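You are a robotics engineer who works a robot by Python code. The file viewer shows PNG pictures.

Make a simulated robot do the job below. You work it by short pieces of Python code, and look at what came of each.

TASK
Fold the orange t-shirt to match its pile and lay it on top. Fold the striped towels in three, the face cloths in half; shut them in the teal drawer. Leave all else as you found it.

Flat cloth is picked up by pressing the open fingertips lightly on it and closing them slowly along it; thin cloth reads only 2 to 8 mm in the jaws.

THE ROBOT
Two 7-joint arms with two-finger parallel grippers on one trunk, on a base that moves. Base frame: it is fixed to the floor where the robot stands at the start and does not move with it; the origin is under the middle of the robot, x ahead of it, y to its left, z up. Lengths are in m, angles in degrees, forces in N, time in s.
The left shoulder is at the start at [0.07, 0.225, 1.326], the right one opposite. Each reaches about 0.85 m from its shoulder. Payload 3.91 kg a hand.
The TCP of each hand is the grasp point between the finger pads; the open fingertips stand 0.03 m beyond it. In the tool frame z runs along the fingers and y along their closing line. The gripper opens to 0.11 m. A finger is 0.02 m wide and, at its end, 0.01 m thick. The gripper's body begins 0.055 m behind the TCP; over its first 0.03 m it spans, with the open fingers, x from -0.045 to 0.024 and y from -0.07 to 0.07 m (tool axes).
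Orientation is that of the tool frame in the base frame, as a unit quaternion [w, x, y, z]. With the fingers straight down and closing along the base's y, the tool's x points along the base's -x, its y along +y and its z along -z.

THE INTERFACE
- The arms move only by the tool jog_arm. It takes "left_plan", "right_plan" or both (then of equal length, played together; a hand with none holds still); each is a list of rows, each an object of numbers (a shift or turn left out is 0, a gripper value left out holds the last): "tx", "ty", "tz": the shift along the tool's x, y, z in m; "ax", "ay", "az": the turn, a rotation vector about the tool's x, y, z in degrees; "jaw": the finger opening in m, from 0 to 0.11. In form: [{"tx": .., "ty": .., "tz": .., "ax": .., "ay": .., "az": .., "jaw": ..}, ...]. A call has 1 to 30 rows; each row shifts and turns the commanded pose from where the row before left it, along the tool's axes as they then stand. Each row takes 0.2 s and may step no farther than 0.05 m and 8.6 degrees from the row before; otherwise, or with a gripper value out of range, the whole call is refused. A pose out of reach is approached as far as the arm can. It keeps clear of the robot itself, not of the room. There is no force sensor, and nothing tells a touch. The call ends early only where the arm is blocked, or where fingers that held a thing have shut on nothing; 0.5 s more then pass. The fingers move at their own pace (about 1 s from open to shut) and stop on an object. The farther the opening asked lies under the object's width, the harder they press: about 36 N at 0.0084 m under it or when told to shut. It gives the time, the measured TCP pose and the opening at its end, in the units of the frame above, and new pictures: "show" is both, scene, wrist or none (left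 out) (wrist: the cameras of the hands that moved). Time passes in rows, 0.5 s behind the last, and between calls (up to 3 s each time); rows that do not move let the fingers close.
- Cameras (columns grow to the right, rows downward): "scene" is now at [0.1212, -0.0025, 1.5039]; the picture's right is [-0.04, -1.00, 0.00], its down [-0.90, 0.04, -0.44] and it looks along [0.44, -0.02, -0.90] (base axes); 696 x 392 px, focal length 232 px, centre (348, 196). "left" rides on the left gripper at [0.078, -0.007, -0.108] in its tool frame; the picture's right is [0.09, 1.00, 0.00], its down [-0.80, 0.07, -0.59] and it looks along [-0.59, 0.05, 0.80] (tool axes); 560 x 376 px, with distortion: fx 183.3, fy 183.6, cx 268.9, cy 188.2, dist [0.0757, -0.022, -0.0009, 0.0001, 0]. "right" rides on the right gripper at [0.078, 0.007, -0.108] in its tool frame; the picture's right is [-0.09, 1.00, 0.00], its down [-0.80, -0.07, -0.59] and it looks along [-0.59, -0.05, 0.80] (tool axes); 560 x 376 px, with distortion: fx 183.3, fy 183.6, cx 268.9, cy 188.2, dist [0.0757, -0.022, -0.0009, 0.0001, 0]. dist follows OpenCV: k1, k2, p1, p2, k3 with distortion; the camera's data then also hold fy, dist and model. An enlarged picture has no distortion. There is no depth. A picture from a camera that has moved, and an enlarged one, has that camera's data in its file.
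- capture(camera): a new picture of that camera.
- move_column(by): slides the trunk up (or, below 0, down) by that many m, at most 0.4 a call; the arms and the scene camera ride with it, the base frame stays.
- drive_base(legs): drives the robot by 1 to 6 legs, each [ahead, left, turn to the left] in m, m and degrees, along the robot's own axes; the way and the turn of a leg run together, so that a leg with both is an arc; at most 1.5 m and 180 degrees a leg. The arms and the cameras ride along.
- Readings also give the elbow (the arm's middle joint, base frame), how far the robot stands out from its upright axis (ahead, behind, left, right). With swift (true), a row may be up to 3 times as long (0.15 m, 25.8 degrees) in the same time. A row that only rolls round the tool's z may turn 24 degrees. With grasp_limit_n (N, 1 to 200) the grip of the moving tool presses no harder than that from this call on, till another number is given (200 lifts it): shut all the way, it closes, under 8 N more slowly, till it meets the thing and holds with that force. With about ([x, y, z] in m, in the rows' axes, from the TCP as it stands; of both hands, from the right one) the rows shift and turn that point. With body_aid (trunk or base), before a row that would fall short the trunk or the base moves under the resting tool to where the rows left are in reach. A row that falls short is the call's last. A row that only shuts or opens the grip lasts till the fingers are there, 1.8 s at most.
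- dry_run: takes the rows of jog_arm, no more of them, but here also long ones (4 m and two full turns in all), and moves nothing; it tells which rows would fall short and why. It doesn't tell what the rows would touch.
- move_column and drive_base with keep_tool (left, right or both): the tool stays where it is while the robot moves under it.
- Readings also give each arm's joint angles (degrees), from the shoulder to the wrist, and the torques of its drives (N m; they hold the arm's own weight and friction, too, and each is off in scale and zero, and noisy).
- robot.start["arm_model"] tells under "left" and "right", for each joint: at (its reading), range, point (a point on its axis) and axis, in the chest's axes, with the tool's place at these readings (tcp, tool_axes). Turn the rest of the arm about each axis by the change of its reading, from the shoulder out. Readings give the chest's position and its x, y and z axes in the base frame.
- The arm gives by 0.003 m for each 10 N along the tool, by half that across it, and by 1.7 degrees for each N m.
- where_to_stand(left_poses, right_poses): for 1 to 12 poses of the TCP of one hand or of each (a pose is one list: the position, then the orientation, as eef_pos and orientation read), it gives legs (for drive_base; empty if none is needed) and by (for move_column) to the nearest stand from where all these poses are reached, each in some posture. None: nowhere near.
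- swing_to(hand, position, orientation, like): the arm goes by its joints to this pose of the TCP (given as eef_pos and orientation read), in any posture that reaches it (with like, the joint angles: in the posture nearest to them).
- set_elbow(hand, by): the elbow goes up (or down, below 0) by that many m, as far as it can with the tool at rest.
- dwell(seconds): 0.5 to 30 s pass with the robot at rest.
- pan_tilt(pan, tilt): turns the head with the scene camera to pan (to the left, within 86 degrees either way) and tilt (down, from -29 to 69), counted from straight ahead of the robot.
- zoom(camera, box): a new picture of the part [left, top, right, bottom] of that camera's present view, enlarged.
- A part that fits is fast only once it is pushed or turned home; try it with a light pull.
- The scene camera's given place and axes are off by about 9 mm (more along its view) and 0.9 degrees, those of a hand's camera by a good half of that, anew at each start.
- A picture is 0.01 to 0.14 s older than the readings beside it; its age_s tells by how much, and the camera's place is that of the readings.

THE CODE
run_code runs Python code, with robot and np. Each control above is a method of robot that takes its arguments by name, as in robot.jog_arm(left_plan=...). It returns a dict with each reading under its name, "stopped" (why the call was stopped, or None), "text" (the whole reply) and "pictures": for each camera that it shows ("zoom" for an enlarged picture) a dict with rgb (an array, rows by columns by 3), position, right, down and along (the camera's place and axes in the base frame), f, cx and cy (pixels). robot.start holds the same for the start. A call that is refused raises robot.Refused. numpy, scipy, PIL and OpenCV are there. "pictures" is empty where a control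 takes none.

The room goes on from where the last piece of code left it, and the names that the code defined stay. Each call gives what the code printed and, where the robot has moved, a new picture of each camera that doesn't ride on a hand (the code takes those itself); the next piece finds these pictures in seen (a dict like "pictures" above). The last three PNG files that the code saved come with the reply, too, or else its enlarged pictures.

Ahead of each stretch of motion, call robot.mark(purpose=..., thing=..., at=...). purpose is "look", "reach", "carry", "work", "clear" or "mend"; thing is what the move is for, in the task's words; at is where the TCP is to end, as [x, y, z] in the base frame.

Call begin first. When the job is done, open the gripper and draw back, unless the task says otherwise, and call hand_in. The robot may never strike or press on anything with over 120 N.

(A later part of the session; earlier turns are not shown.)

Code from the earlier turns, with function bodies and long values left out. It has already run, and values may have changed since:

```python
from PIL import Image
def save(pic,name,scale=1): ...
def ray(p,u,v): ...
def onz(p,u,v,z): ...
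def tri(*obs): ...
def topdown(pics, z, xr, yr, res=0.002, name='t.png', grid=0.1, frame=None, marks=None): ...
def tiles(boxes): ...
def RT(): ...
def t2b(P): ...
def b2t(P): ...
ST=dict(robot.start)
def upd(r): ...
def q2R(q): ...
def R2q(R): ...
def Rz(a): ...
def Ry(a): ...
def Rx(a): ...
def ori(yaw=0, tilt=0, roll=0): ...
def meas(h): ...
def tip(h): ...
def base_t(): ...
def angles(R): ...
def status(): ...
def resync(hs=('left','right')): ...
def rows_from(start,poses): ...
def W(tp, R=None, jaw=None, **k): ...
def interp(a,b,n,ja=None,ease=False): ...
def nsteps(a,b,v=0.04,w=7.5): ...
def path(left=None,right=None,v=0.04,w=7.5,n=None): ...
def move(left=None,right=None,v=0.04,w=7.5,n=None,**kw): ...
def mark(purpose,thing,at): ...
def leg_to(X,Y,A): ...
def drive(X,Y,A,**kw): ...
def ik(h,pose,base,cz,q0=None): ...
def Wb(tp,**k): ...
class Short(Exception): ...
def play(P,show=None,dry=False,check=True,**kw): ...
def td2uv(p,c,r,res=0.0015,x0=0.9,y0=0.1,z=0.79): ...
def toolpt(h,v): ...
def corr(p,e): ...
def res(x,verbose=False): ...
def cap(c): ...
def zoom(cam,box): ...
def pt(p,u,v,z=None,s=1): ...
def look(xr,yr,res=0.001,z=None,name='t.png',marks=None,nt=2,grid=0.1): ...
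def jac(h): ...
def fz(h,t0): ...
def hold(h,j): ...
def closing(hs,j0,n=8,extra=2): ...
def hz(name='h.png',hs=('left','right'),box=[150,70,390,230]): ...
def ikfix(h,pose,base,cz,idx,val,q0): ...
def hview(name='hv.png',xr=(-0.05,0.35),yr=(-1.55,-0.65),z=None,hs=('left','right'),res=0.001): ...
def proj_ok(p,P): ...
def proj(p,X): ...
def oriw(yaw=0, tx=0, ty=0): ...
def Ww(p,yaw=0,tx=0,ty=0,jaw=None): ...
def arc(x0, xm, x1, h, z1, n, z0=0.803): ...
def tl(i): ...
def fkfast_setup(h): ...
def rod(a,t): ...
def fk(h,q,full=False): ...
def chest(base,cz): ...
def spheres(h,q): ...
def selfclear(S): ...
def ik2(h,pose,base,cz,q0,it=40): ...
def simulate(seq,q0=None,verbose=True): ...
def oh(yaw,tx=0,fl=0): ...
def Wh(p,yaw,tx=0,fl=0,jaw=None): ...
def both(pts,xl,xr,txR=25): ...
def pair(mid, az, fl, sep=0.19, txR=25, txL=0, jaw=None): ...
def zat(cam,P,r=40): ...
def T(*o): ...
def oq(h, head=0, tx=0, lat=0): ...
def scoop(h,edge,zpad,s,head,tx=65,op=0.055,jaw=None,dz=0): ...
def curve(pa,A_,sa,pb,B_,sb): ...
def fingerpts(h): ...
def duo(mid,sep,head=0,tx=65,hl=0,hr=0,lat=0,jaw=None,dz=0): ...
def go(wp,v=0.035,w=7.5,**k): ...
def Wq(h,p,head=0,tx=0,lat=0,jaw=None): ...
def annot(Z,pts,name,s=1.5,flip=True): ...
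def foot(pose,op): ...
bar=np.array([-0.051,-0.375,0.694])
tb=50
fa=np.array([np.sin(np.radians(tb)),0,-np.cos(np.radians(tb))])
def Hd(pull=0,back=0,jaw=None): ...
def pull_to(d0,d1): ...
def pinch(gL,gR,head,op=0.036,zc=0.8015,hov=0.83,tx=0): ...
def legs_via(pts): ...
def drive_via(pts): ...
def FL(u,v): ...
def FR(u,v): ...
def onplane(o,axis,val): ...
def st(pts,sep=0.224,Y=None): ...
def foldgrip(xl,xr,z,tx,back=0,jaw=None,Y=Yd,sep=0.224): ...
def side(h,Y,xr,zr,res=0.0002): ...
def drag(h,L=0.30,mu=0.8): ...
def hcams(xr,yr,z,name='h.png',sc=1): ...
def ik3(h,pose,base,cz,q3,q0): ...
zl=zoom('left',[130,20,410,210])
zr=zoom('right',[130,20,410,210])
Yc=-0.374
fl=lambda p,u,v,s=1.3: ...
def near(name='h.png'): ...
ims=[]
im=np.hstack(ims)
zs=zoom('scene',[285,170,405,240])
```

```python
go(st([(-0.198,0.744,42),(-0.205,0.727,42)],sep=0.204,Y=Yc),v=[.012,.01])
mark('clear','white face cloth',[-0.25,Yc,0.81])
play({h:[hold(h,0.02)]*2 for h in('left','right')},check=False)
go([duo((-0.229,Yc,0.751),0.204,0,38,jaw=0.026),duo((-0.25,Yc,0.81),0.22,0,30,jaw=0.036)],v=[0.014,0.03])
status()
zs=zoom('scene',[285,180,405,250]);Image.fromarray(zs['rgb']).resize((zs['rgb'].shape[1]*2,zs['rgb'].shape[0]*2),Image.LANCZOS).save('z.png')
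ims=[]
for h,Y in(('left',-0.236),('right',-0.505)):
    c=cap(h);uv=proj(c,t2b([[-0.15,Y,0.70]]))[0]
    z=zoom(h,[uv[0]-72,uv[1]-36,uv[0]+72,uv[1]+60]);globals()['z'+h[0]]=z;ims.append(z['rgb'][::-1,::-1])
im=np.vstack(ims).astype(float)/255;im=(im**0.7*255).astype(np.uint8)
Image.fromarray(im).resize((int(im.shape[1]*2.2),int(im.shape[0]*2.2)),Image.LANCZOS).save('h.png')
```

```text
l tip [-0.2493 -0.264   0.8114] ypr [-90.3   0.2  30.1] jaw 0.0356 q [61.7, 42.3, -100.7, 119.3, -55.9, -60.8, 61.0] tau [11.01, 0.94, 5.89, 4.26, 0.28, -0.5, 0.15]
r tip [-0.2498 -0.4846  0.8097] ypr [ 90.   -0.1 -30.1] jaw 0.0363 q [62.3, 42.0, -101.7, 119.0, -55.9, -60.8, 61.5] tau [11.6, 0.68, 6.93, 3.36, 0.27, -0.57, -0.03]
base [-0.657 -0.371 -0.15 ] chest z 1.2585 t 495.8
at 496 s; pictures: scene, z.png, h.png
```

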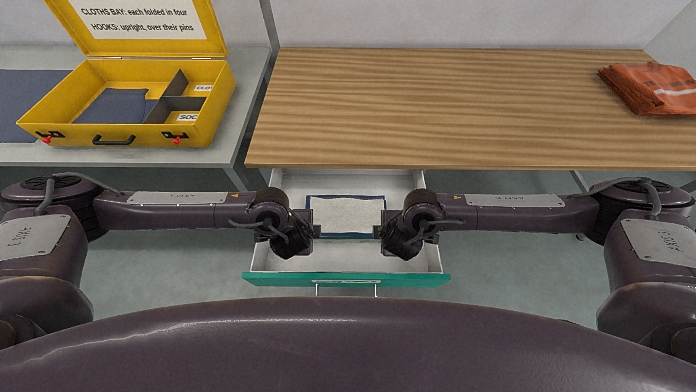

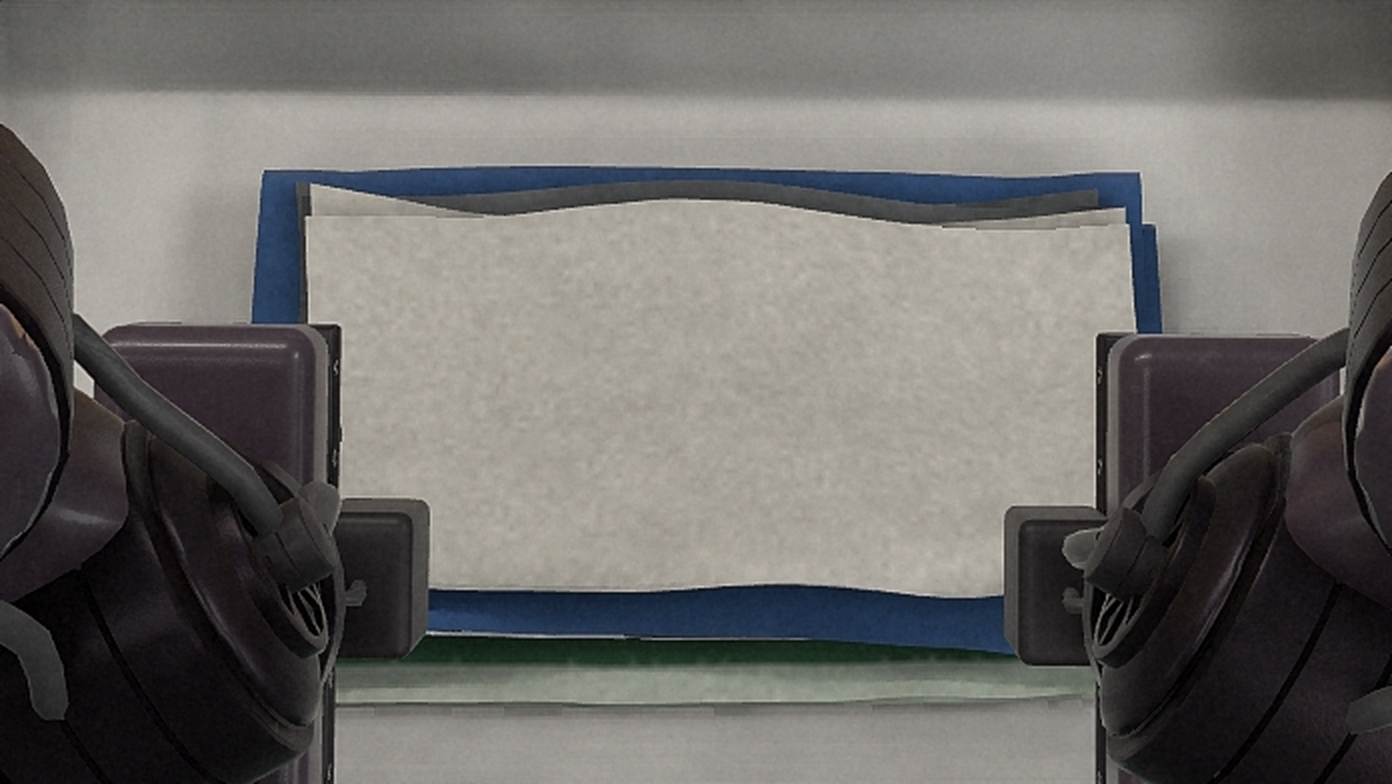

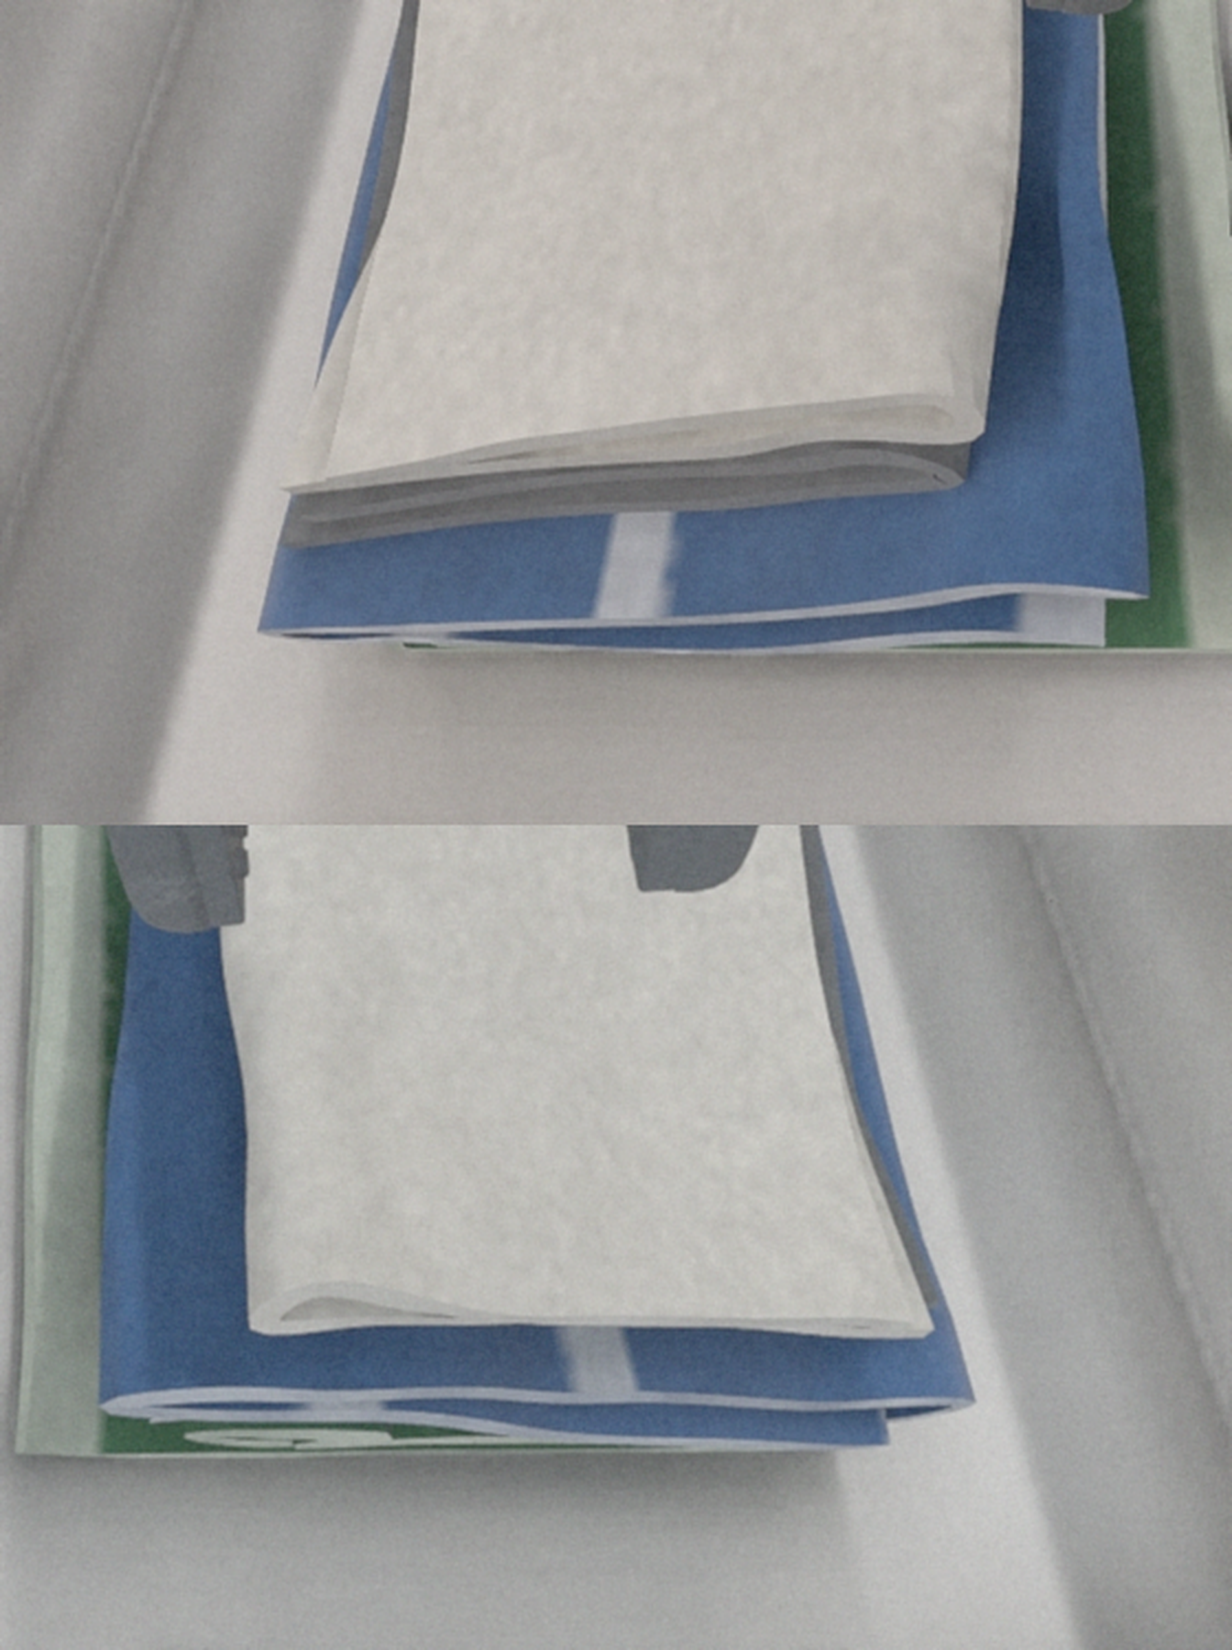

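```python
bb=tuple(base_t());print(bb,bar,fa,tb)
for cz in(1.258,):
  for Yp in(-0.53,-0.58):
    for t0 in(0,10):
        print('Y',Yp,'tilt',t0)
        pts=[(-0.25,-0.485,0.81,30),(-0.33,(Yp-0.485)/2,0.805,15),(-0.41,Yp,0.795,t0),(-0.408,Yp,0.752,t0),(-0.3,Yp,0.752,12),(-0.15,Yp,0.752,22),(-0.018,Yp,0.752,30)]
        print(simulate([(bb,cz,None,Wq('right',[x,y,z],0,t)) for x,y,z,t in pts])[0])
_=look((-0.47,-0.30),(-0.72,-0.03),z=0.771,res=0.0006,grid=0.02)
```

```text
(np.float64(-0.6566331689810383), np.float64(-0.3714686803043864), np.float64(-0.15000000000000036)) [-0.051 -0.375  0.694] [ 0.766   0.     -0.6428] 50
Y -0.53 tilt 0
[  62   42 -101  119  -56  -61   61] e0.000 self0.056 body0.11 | [  61   43 -100  119  -55  -61   59] e0.000 self0.056 body0.12 arms0.123
[  62   42 -101  119  -56  -61   61] e0.000 self0.056 body0.11 | [  63   45 -102  125  -70  -47   74] e0.000 self0.065 body0.08 arms0.147
[  62   42 -101  119  -56  -61   61] e0.000 self0.056 body0.11 | [  66   49 -108  129  -70  -34   77] e0.000 self0.075 body0.07 arms0.173
[  62   42 -101  119  -56  -61   61] e0.000 self0.056 body0.11 | [  59   48 -108  122  -64  -38   68] e0.000 self0.073 body0.10 arms0.174
[  62   42 -101  119  -56  -61   61] e0.000 self0.056 body0.11 | [  58   48 -101  113  -57  -43   55] e0.000 self0.068 body0.14 arms0.171
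[  62   42 -101  119  -56  -61   61] e0.000 self0.056 body0.11 | [ 61  41 -97  93 -47 -38  39] e0.000 self0.066 body0.14 arms0.174
[  62   42 -101  119  -56  -61   61] e0.000 self0.056 body0.11 | [ 63  29 -95  68 -36 -30  26] e0.000 self0.070 body0.12 arms0.208
[0.    0.056 0.068 0.123]
Y -0.53 tilt 10
[  62   42 -101  119  -56  -61   61] e0.000 self0.056 body0.11 | [  61   43 -100  119  -55  -61   59] e0.000 self0.056 body0.12 arms0.123
[  62   42 -101  119  -56  -61   61] e0.000 self0.056 body0.11 | [  63   45 -102  125  -70  -47   74] e0.000 self0.065 body0.08 arms0.147
[  62   42 -101  119  -56  -61   61] e0.000 self0.056 body0.11 | [  59   51 -106  133  -68  -51   75] e0.000 self0.062 body0.04 arms0.177
[  62   42 -101  119  -56  -61   61] e0.000 self0.056 body0.11 | [  48   53 -103  126  -55  -55   58] e0.000 self0.060 body0.07 arms0.177
[  62   42 -101  119  -56  -61   61] e0.000 self0.056 body0.11 | [ 54  49 -95 113 -59 -44  53] e0.000 self0.066 body0.14 arms0.171
[  62   42 -101  119  -56  -61   61] e0.000 self0.056 body0.11 | [ 58  41 -92  93 -47 -40  37] e0.000 self0.064 body0.14 arms0.174
[  62   42 -101  119  -56  -61   61] e0.000 self0.056 body0.11 | [ 61  30 -92  68 -36 -32  23] e0.000 self0.069 body0.12 arms0.208
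[0.    0.056 0.044 0.123]
Y -0.58 tilt 0
[  62   42 -101  119  -56  -61   61] e0.000 self0.056 body0.11 | [  61   43 -100  119  -55  -61   59] e0.000 self0.056 body0.12 arms0.123
[  62   42 -101  119  -56  -61   61] e0.000 self0.056 body0.11 | [ 58  53 -96 127 -68 -48  65] e0.000 self0.066 body0.09 arms0.172
[  62   42 -101  119  -56  -61   61] e0.000 self0.056 body0.11 | [ 57  63 -98 131 -69 -36  62] e0.000 self0.076 body0.08 arms0.222
[  62   42 -101  119  -56  -61   61] e0.000 self0.056 body0.11 | [ 51  61 -99 123 -60 -38  54] e0.000 self0.071 body0.11 arms0.223
[  62   42 -101  119  -56  -61   61] e0.000 self0.056 body0.11 | [ 53  58 -96 115 -52 -41  43] e0.000 self0.065 body0.15 arms0.220
[  62   42 -101  119  -56  -61   61] e0.000 self0.056 body0.11 | [ 57  49 -92  95 -44 -36  31] e0.000 self0.066 body0.16 arms0.223
[  62   42 -101  119  -56  -61   61] e0.000 self0.056 body0.11 | [ 60  36 -90  70 -35 -29  19] e0.000 self0.071 body0.13 arms0.252
[0.    0.056 0.081 0.123]
Y -0.58 tilt 10
[  62   42 -101  119  -56  -61   61] e0.000 self0.056 body0.11 | [  61   43 -100  119  -55  -61   59] e0.000 self0.056 body0.12 arms0.123
[  62   42 -101  119  -56  -61   61] e0.000 self0.056 body0.11 | [ 58  53 -96 127 -68 -48  65] e0.000 self0.066 body0.09 arms0.172
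[  62   42 -101  119  -56  -61   61] e0.000 self0.056 body0.11 | [ 48  69 -97 135 -56 -50  52] e0.000 self0.060 body0.06 arms0.226
[  62   42 -101  119  -56  -61   61] e0.000 self0.056 body0.11 | [ 40  67 -96 128 -43 -52  38] e0.000 self0.054 body0.09 arms0.226
[  62   42 -101  119  -56  -61   61] e0.000 self0.056 body0.11 | [ 47  59 -88 115 -54 -42  41] e0.000 self0.063 body0.16 arms0.220
[  62   42 -101  119  -56  -61   61] e0.000 self0.056 body0.11 | [ 52  49 -85  95 -45 -38  27] e0.000 self0.063 body0.16 arms0.223
[  62   42 -101  119  -56  -61   61] e0.000 self0.056 body0.11 | [ 56  36 -84  70 -35 -31  14] e0.000 self0.068 body0.13 arms0.252
[0.    0.054 0.06  0.123]
at 496 s; pictures: t.png
```

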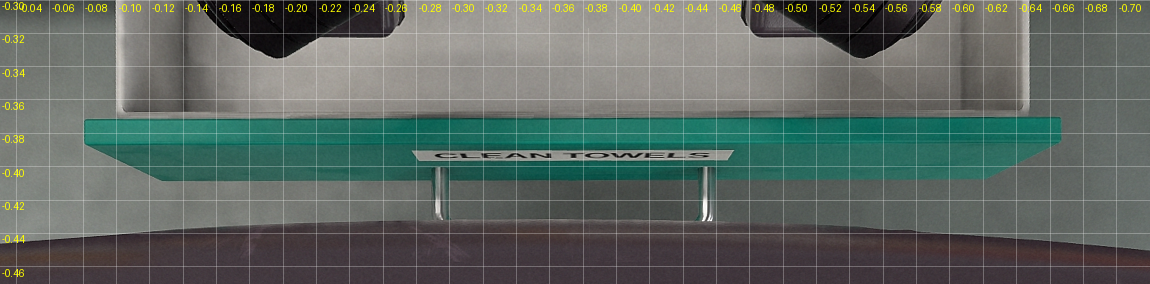

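```python
Yp=-0.52
mark('reach','teal drawer',[-0.40,Yp,0.752])
move(right=[Wq('right',[-0.33,-0.505,0.808],0,16,jaw=0.016),Wq('right',[-0.411,Yp,0.797],0,4,jaw=0.0),Wq('right',[-0.409,Yp,0.752],0,4)],v=[0.03,0.028,0.02])
mark('work','teal drawer',[-0.017,Yp,0.752])
move(right=[Wq('right',[-0.385,Yp,0.752],0,6),Wq('right',[-0.30,Yp,0.752],0,12),Wq('right',[-0.15,Yp,0.752],0,22),Wq('right',[-0.06,Yp,0.752],0,26),Wq('right',[-0.04,Yp,0.752],0,27)],v=[0.008,0.018,0.022,0.018,0.01])
status()
_=look((-0.14,0.06),(-0.72,-0.03),z=0.771,res=0.0006,grid=0.02)
hz('h.png',hs=('right',),box=[150,70,390,230])
```

```text
l tip [-0.2494 -0.264   0.811 ] ypr [-90.3   0.2  30.1] jaw 0.0356 q [61.7, 42.3, -100.7, 119.4, -56.2, -60.9, 61.2] tau [11.24, 1.57, 6.08, 4.39, 0.35, -0.5, 0.14]
r tip [-0.0413 -0.5209  0.7507] ypr [ 90.2  -0.1 -26.6] jaw 0.0 q [66.5, 29.2, -99.8, 72.2, -40.5, -29.6, 33.0] tau [22.06, 1.42, 9.49, 1.03, 1.82, -0.93, -0.08]
base [-0.657 -0.371 -0.15 ] chest z 1.2581 t 502.9
at 503 s; pictures: scene, t.png, h.png
```

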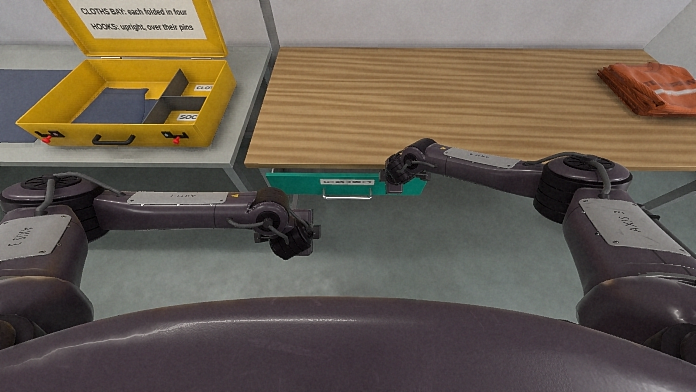

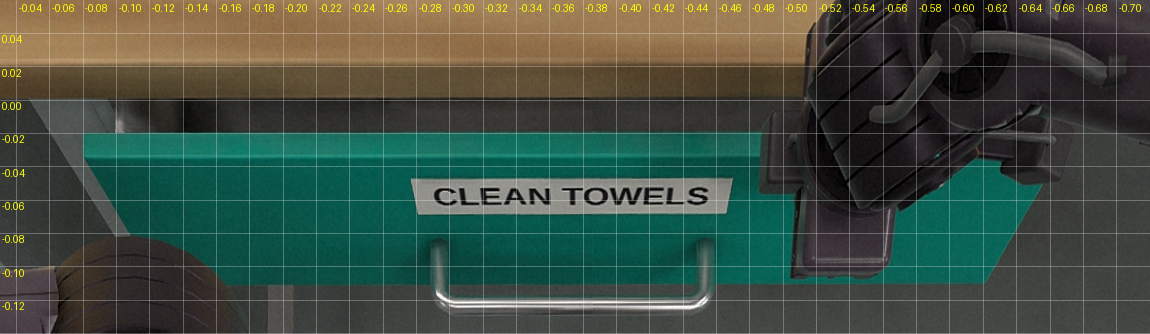

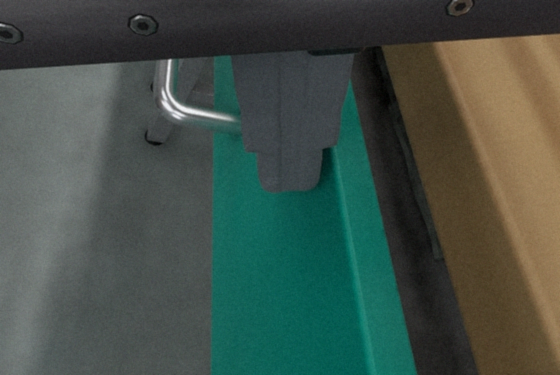

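```python
for x,v in((-0.016,0.006),(-0.012,0.004),(-0.009,0.003)):
    move(right=Wq('right',[x,Yp,0.752],0,27),v=v)
    lag=x-tip('right')[0];print(x,tip('right'),round(lag,4),ST['right_joint torques'])
    if lag>0.0028: break
_=look((-0.14,0.06),(-0.72,-0.03),z=0.771,res=0.0006,grid=0.02)
hz('h.png',hs=('right',),box=[150,70,390,230])
```

```text
-0.016 [-0.0177 -0.5209  0.7511] 0.0017 [22.42, 0.79, 9.04, 0.97, 1.79, -0.66, -0.03]
-0.012 [-0.0163 -0.5209  0.7512] 0.0043 [25.27, 0.54, 10.62, -0.58, 2.6, -1.08, -0.15]
at 504 s; pictures: scene, t.png, h.png
```

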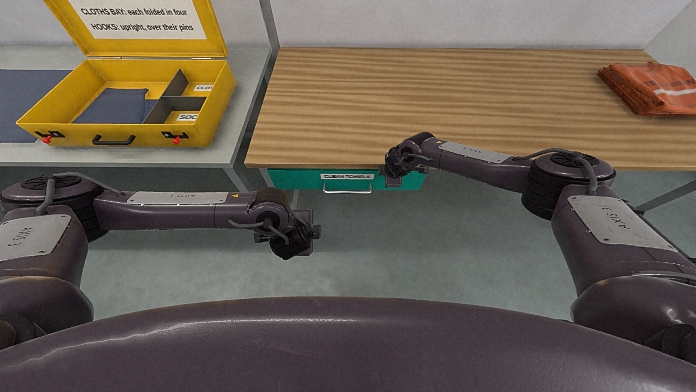

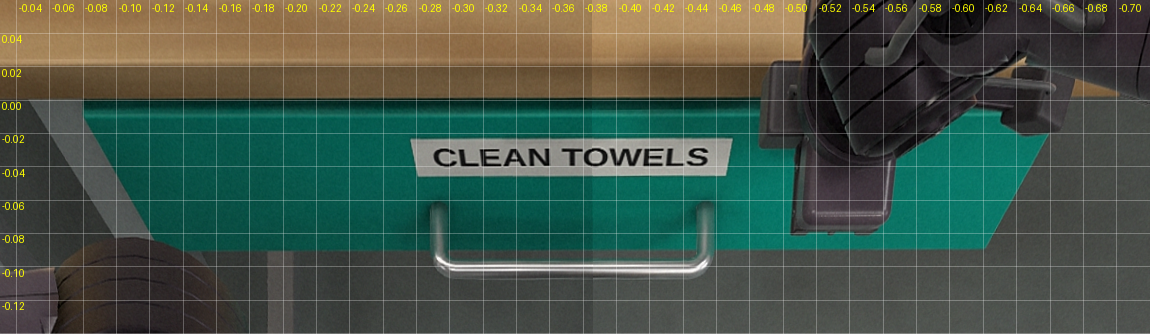

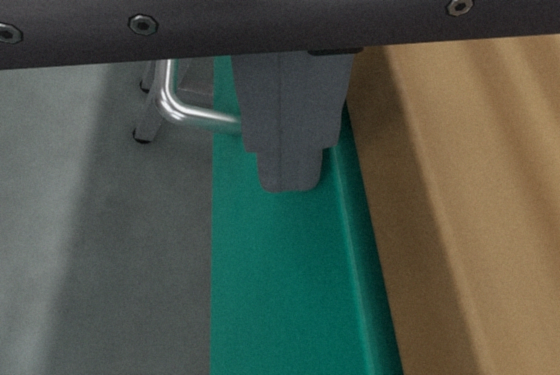

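```python
mark('clear','teal drawer',[-0.25,-0.53,0.81])
move(right=[Wq('right',[-0.05,Yp,0.757],0,27,jaw=0.0),Wq('right',[-0.25,-0.53,0.81],0,28,jaw=0.08)],left=[hold('left',0.036),hold('left',0.08)],v=[0.018,0.035])
status()
S=cap('scene')
z1=zoom('scene',[255,150,440,215]);z2=zoom('scene',[585,50,696,125])
Image.fromarray(np.hstack([z1['rgb'],z2['rgb']])).save('z.png')
_=look((-0.14,0.06),(-0.72,-0.03),z=0.771,res=0.0006,grid=0.02)
```

```text
l tip [-0.2502 -0.2642  0.8112] ypr [-89.8  -0.2  30. ] jaw 0.0795 q [61.1, 41.7, -99.7, 119.0, -58.6, -61.1, 63.0] tau [10.77, 1.08, 6.33, 4.23, 0.28, -0.52, 0.21]
r tip [-0.2503 -0.531   0.8109] ypr [ 90.    0.1 -28.3] jaw 0.0799 q [64.0, 53.0, -103.4, 122.5, -47.1, -55.5, 50.4] tau [11.22, 1.7, 6.73, 3.34, 0.4, -0.31, -0.06]
base [-0.657 -0.371 -0.15 ] chest z 1.2578 t 507.2
at 507 s; pictures: scene, z.png, t.png
```

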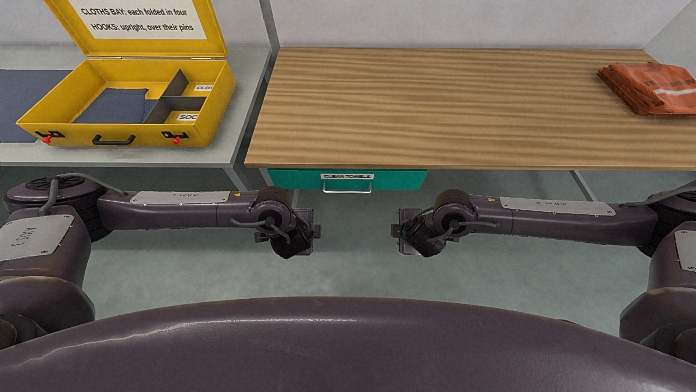

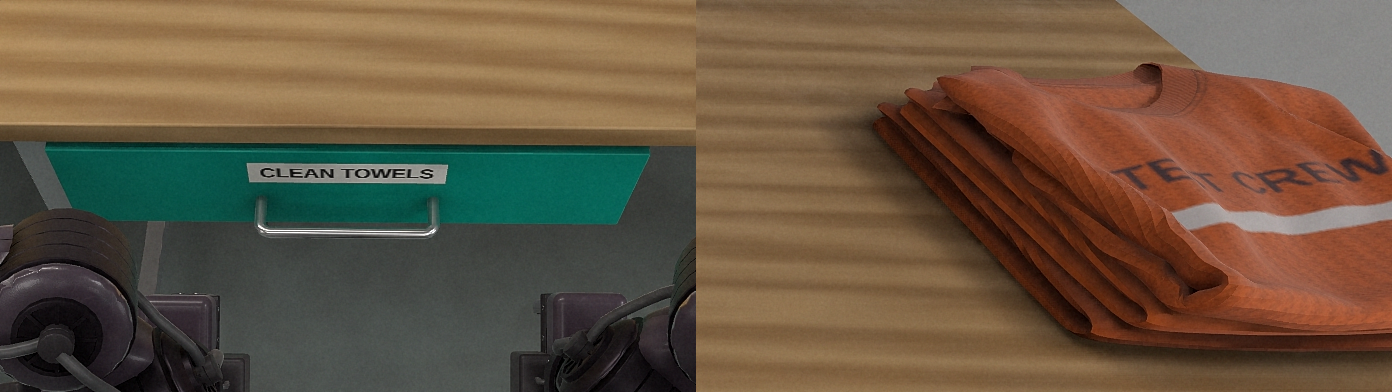

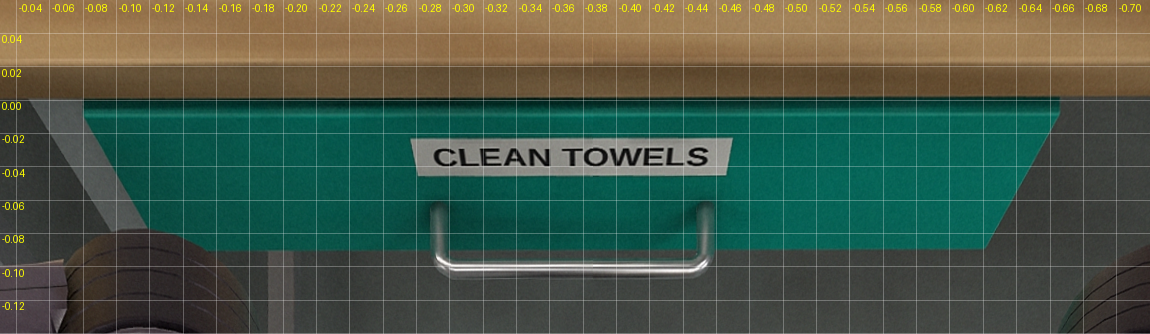

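```python
S0=robot.start['pictures']['scene']
Image.fromarray(np.vstack([S0['rgb'],cap('scene')['rgb']])).resize((1218,1372),Image.LANCZOS).save('s.png')
```

```text
at 507 s; pictures: s.png
```

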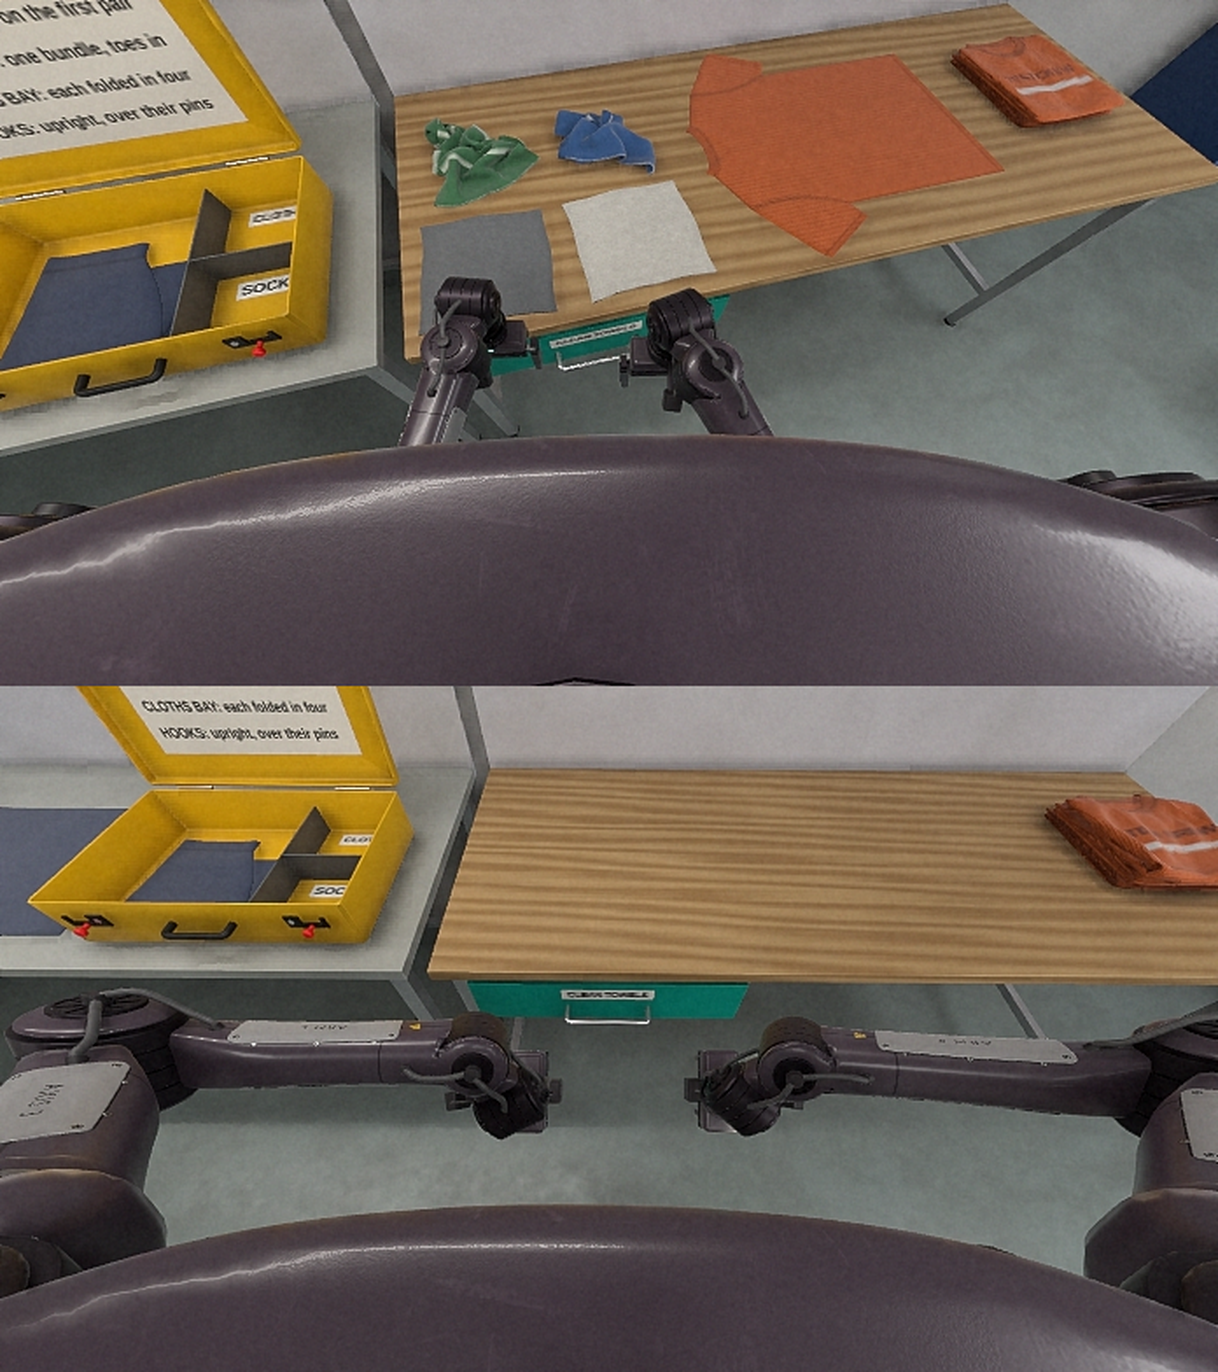

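Request:
hand_in()

```text
Handed in.
```

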